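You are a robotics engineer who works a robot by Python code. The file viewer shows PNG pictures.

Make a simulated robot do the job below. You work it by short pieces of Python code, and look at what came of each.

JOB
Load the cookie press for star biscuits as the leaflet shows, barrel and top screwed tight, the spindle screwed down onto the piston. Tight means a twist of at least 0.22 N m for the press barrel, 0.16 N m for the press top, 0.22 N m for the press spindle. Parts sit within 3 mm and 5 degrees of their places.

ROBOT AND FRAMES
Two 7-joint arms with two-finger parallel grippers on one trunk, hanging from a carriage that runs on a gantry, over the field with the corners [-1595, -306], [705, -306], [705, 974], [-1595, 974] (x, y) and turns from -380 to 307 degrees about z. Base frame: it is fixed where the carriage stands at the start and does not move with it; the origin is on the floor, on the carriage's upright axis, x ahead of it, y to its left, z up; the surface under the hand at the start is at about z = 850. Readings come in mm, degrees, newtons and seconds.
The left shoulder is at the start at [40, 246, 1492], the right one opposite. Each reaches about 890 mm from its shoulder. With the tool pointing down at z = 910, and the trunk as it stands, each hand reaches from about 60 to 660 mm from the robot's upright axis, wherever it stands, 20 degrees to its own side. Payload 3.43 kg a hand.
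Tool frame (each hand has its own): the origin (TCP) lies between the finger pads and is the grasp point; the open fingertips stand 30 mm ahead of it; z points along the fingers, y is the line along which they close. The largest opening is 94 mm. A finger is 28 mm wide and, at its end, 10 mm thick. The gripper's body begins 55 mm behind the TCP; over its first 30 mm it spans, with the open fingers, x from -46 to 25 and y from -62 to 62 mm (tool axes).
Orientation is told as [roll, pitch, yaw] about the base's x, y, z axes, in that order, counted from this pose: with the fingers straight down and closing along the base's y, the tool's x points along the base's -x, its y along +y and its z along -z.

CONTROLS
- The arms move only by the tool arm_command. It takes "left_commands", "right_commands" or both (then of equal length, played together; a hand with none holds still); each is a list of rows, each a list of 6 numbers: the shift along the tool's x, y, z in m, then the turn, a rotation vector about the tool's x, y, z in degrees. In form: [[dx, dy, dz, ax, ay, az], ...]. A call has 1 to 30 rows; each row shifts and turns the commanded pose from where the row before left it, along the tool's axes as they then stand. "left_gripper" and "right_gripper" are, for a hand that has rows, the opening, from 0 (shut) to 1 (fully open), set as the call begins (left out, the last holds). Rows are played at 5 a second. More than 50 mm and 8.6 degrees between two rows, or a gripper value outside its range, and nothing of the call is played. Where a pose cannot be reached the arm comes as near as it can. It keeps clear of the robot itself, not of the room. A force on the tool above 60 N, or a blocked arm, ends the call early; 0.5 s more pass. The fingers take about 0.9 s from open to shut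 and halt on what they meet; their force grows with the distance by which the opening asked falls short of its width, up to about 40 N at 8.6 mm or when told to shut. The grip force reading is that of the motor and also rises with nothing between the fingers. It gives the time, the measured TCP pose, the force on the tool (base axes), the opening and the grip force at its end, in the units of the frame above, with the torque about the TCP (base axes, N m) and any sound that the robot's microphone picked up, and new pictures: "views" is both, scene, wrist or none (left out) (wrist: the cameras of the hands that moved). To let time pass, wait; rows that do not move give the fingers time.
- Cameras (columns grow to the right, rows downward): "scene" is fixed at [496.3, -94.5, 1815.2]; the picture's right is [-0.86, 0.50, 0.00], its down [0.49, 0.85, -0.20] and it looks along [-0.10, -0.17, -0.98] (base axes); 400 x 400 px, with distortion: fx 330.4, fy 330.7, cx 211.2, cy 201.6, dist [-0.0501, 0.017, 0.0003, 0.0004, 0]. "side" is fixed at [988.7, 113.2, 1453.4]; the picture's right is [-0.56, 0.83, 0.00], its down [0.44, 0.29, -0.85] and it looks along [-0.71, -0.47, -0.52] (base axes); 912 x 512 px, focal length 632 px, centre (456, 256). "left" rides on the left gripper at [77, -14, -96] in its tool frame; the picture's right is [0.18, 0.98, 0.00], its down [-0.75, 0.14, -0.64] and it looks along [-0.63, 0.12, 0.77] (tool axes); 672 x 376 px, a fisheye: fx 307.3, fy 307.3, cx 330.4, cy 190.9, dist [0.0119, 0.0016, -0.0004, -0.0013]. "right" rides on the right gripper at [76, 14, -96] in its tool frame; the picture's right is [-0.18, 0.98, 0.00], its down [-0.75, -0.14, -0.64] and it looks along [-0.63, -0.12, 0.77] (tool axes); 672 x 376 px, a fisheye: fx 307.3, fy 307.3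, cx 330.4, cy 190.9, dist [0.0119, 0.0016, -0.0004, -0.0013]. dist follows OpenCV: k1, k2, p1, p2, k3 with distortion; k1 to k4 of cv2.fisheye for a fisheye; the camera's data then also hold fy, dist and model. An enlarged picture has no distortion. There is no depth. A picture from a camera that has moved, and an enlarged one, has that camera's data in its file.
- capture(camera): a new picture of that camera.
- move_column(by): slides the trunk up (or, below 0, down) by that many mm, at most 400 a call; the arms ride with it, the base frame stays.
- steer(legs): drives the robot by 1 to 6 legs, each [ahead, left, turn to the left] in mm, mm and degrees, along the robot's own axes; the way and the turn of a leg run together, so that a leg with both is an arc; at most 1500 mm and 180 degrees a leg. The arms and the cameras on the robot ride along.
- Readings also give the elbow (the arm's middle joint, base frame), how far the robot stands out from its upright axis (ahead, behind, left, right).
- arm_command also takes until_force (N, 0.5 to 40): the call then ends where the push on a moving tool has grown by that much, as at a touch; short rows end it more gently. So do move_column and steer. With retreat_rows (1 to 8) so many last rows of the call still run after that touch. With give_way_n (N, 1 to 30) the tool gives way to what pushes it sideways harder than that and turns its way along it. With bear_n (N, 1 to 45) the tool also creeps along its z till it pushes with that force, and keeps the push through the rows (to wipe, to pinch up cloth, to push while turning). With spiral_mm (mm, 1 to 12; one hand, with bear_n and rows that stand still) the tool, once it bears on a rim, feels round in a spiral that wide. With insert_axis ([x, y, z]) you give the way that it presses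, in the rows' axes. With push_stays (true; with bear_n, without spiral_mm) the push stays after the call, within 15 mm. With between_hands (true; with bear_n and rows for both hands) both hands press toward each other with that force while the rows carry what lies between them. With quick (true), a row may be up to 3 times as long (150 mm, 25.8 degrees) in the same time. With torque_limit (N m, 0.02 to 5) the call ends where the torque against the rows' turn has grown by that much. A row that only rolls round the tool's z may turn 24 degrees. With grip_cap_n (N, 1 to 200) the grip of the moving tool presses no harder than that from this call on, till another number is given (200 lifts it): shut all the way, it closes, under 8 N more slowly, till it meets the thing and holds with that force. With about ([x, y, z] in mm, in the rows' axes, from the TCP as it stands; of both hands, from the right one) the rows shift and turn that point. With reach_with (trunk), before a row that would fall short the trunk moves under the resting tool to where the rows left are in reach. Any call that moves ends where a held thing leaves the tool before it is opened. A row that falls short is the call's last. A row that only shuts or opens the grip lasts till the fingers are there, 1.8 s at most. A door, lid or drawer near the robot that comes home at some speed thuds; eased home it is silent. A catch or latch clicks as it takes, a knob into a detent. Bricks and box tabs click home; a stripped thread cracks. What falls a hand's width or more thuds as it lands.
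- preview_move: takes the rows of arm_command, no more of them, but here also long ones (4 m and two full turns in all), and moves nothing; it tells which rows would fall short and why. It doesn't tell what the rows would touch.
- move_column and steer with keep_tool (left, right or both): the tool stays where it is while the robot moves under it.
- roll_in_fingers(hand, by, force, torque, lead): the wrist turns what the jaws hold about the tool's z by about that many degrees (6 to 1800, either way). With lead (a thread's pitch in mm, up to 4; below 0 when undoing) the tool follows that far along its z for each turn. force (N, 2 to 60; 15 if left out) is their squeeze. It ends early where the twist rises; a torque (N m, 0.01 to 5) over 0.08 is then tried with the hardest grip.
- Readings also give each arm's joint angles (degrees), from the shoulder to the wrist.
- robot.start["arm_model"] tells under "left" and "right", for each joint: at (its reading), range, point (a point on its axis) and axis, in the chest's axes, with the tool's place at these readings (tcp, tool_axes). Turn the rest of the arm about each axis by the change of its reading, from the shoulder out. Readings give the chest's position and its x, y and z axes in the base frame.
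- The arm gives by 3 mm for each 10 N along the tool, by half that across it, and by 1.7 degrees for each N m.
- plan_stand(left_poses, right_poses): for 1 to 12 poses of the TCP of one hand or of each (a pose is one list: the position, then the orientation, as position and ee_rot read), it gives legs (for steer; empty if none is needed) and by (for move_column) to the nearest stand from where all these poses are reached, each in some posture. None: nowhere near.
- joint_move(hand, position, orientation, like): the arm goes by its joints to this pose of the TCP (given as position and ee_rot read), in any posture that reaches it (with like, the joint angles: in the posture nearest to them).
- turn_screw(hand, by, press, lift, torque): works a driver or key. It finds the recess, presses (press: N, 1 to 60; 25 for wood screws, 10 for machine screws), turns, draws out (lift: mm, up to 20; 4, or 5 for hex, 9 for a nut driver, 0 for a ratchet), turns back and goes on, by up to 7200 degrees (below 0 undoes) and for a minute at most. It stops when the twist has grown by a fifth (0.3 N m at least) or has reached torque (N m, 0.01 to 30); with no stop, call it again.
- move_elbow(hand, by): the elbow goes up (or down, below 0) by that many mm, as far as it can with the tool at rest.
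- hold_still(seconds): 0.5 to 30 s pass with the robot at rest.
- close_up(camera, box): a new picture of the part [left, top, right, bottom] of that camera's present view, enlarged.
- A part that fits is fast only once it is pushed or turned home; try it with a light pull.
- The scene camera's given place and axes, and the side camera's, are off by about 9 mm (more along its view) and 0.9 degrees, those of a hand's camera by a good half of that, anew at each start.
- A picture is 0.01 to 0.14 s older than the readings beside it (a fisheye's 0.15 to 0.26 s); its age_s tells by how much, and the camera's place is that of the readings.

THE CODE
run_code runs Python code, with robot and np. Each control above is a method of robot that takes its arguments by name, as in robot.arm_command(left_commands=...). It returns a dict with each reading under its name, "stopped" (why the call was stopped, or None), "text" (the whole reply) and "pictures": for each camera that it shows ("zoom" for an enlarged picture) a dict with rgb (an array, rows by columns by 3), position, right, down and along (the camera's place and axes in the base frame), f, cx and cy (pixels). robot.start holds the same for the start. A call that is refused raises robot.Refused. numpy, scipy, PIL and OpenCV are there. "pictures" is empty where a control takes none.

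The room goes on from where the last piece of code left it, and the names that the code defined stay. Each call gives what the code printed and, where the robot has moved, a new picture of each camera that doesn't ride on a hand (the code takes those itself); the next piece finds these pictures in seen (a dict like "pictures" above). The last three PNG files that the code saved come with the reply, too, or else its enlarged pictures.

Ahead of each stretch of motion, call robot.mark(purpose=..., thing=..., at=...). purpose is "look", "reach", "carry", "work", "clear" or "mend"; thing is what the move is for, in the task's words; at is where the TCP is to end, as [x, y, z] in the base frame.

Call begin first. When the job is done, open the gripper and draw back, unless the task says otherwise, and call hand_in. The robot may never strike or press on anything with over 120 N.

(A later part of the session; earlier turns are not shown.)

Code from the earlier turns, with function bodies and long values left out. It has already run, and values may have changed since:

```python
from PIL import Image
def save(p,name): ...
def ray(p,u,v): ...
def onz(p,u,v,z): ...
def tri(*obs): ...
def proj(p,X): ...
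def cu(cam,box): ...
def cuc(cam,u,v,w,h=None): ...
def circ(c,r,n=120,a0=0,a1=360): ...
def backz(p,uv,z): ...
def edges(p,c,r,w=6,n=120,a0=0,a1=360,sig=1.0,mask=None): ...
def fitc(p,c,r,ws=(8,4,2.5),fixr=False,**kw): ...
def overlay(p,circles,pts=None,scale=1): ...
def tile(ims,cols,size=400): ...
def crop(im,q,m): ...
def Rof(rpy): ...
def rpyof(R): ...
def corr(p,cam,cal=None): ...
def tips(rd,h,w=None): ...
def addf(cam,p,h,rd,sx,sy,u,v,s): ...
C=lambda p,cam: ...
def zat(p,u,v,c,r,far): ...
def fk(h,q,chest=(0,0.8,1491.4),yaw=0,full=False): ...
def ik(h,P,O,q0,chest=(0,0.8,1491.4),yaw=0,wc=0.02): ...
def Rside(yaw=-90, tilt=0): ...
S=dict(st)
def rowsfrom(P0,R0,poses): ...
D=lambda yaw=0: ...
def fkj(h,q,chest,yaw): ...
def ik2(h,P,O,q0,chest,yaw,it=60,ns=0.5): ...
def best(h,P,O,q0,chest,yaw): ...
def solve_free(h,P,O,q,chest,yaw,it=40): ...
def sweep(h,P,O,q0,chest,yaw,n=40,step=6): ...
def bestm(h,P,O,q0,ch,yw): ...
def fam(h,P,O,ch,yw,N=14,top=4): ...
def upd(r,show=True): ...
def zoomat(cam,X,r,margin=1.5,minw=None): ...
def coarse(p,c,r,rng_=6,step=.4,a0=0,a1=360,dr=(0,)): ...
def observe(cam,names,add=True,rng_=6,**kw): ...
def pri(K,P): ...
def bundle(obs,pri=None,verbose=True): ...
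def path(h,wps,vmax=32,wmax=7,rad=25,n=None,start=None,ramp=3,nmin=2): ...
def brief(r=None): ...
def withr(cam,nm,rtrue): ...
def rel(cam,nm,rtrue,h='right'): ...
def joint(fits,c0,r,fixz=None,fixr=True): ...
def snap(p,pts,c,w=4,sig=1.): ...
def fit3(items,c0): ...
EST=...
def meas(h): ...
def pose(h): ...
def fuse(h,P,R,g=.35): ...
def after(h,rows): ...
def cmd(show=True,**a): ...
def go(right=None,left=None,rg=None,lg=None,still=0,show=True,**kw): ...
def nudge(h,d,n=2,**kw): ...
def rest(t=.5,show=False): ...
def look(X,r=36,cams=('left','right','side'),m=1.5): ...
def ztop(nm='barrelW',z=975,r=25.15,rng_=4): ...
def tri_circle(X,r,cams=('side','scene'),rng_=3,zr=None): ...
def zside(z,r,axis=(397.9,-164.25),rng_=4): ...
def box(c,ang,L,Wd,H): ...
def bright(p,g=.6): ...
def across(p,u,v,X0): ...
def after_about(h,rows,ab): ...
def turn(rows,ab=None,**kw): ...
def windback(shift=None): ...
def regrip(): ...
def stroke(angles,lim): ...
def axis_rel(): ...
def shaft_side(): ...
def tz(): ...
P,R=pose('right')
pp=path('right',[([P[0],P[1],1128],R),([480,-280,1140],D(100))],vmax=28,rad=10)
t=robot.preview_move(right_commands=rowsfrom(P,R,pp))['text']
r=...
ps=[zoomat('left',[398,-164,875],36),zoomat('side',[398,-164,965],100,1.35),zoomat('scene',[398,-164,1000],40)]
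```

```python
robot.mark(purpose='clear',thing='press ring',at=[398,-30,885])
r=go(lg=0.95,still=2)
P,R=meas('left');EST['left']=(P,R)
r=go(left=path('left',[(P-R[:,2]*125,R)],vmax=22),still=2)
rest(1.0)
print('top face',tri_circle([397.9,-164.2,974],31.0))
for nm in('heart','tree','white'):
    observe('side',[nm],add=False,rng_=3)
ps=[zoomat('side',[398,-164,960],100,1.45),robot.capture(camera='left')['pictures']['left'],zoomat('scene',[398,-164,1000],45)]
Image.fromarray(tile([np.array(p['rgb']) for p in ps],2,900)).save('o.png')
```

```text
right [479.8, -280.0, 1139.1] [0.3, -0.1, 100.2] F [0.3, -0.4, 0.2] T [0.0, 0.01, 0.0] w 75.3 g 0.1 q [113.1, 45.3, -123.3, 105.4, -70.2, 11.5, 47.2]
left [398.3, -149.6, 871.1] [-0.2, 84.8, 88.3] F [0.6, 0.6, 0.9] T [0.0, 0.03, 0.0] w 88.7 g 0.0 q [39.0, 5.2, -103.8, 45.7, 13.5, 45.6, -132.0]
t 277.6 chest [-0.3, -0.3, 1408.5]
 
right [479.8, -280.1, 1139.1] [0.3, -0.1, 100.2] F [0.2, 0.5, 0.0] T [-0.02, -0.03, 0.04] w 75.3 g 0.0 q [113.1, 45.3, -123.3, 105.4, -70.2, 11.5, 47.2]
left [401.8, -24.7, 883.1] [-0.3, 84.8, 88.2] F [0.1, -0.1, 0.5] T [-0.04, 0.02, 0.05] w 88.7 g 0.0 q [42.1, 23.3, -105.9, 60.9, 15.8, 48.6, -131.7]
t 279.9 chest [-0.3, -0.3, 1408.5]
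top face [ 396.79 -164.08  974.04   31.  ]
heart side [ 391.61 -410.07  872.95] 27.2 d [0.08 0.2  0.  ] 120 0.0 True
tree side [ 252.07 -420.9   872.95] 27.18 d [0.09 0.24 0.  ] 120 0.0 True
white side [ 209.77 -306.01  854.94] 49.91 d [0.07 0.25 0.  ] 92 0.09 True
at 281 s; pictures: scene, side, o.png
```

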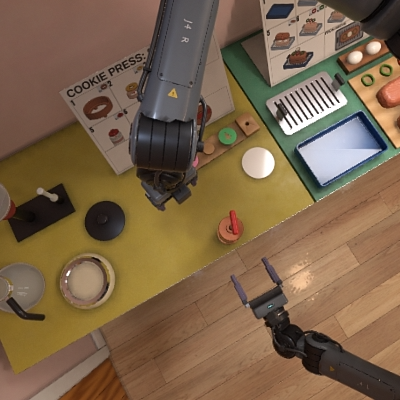

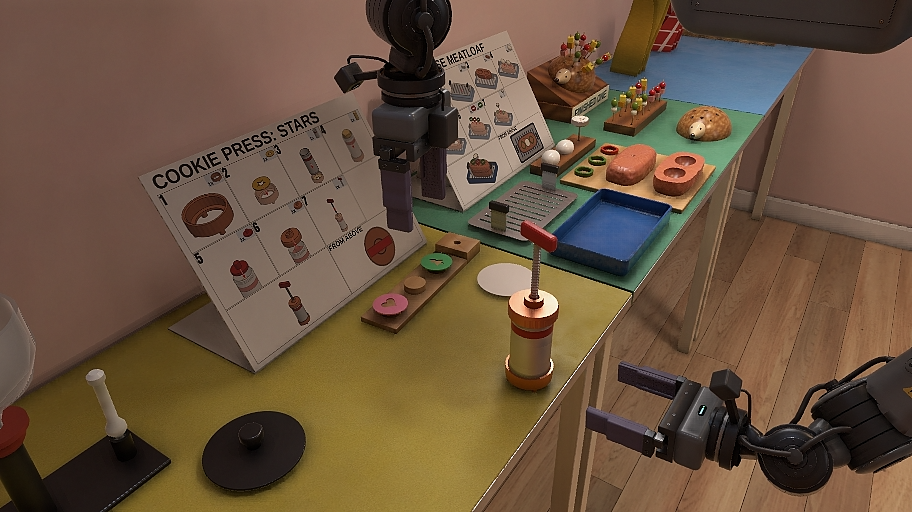

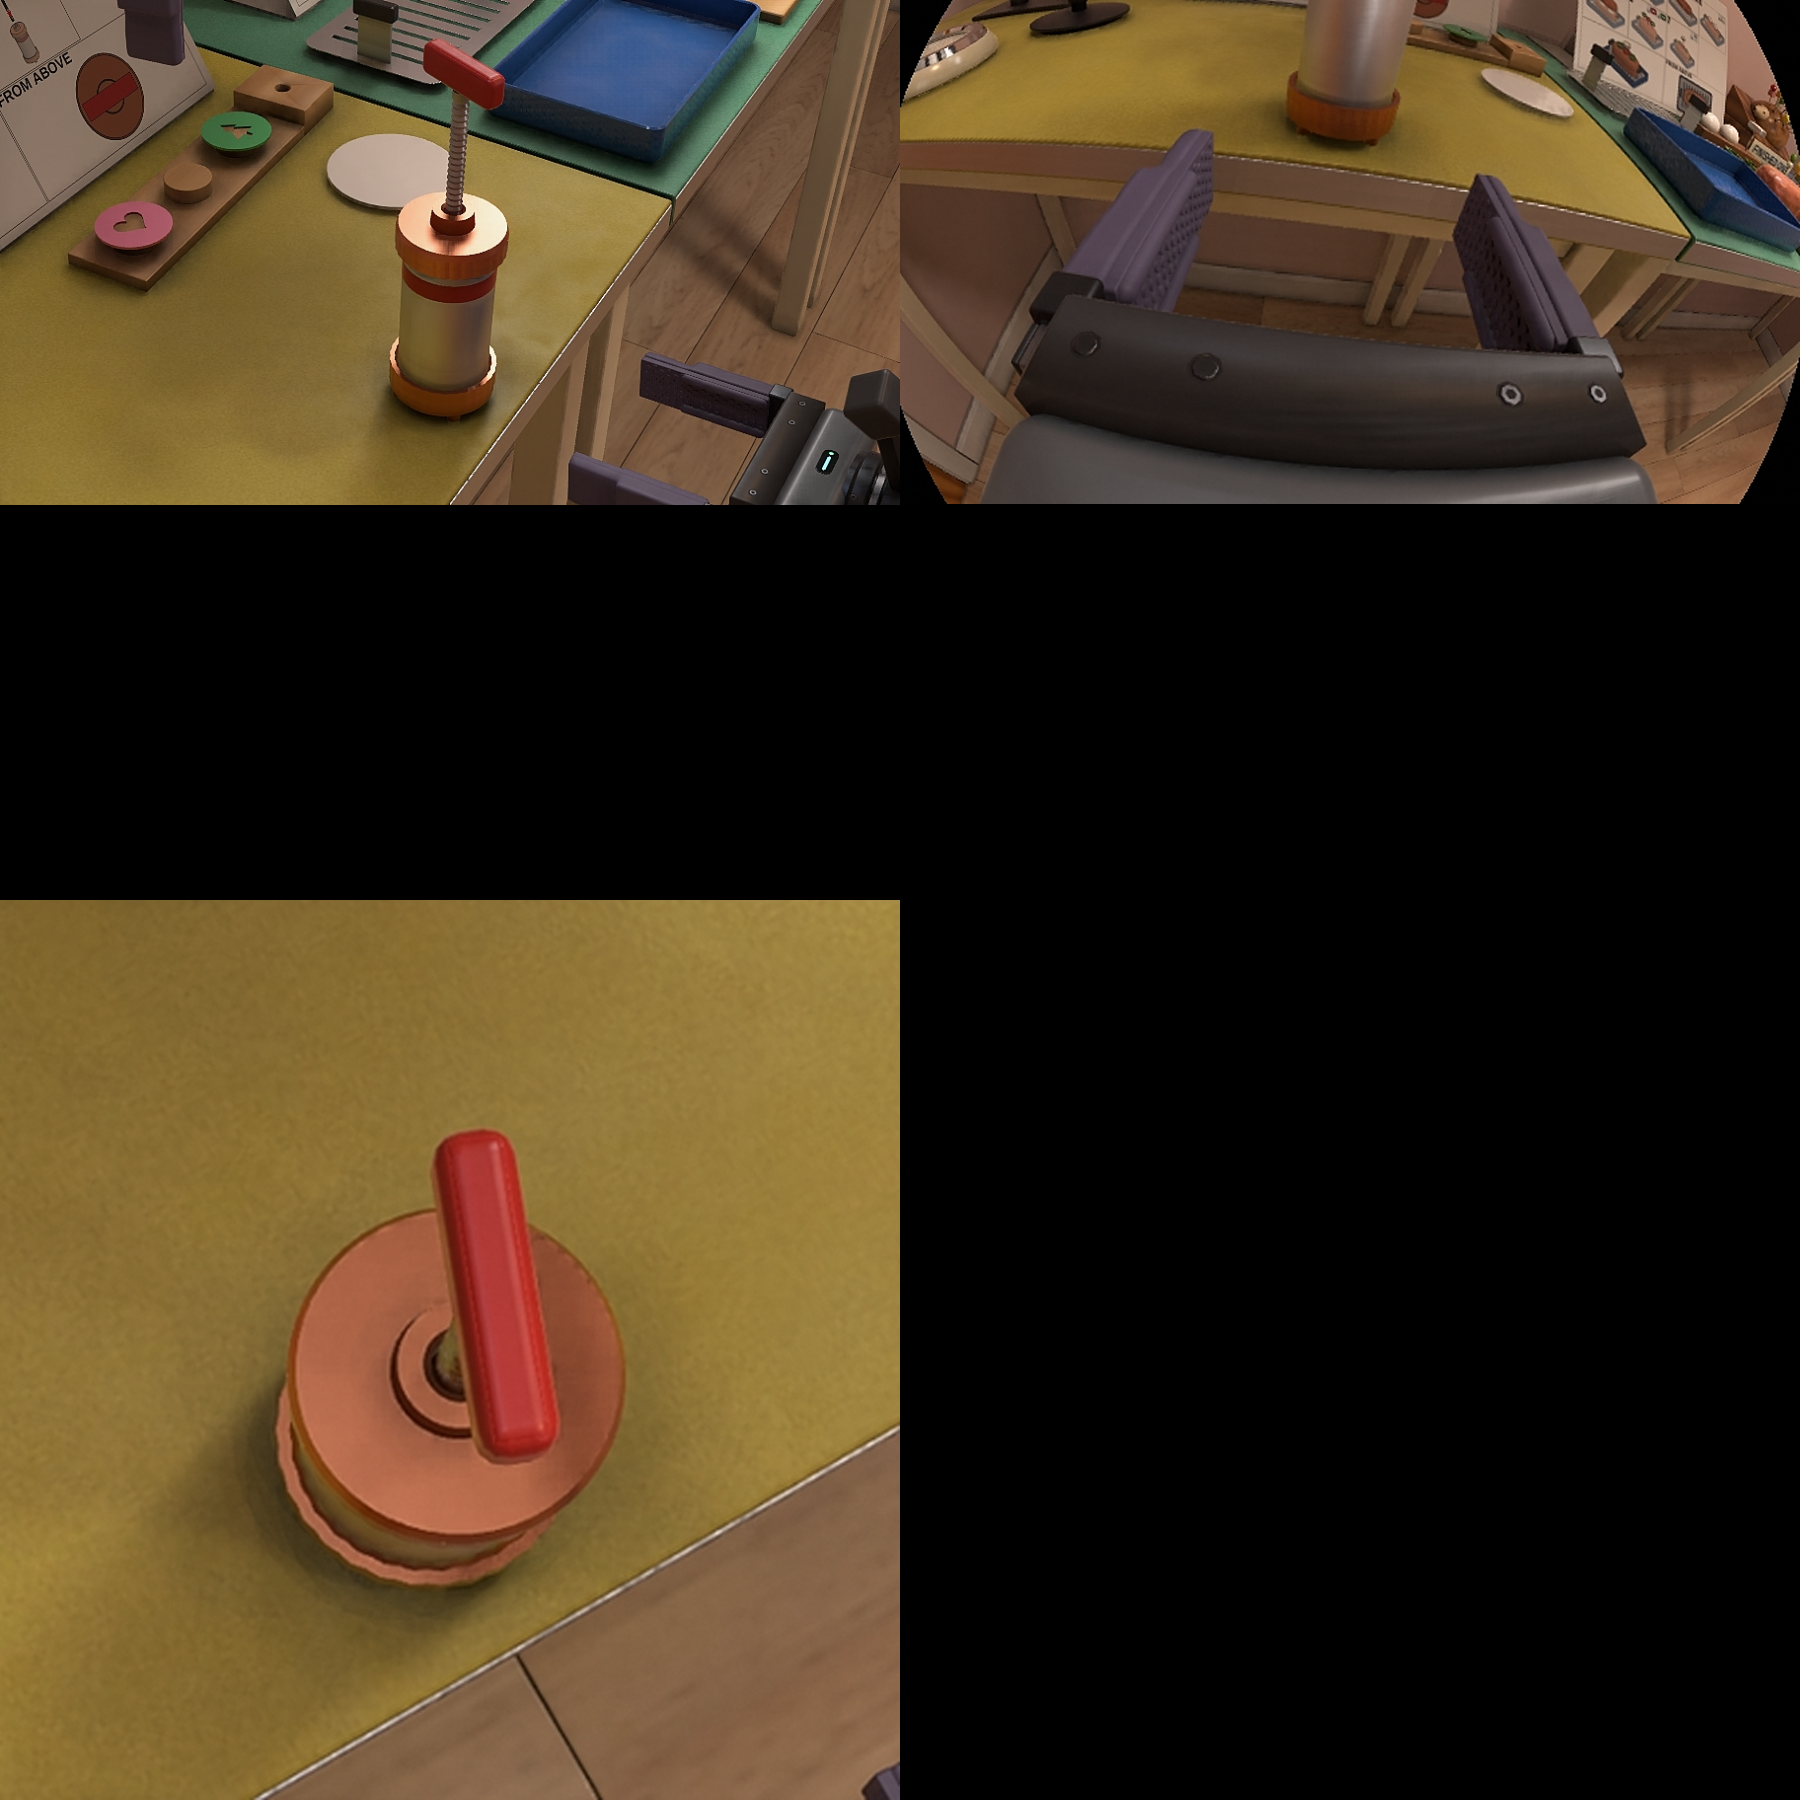

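Request:
hand_in()

```text
Handed in.
```

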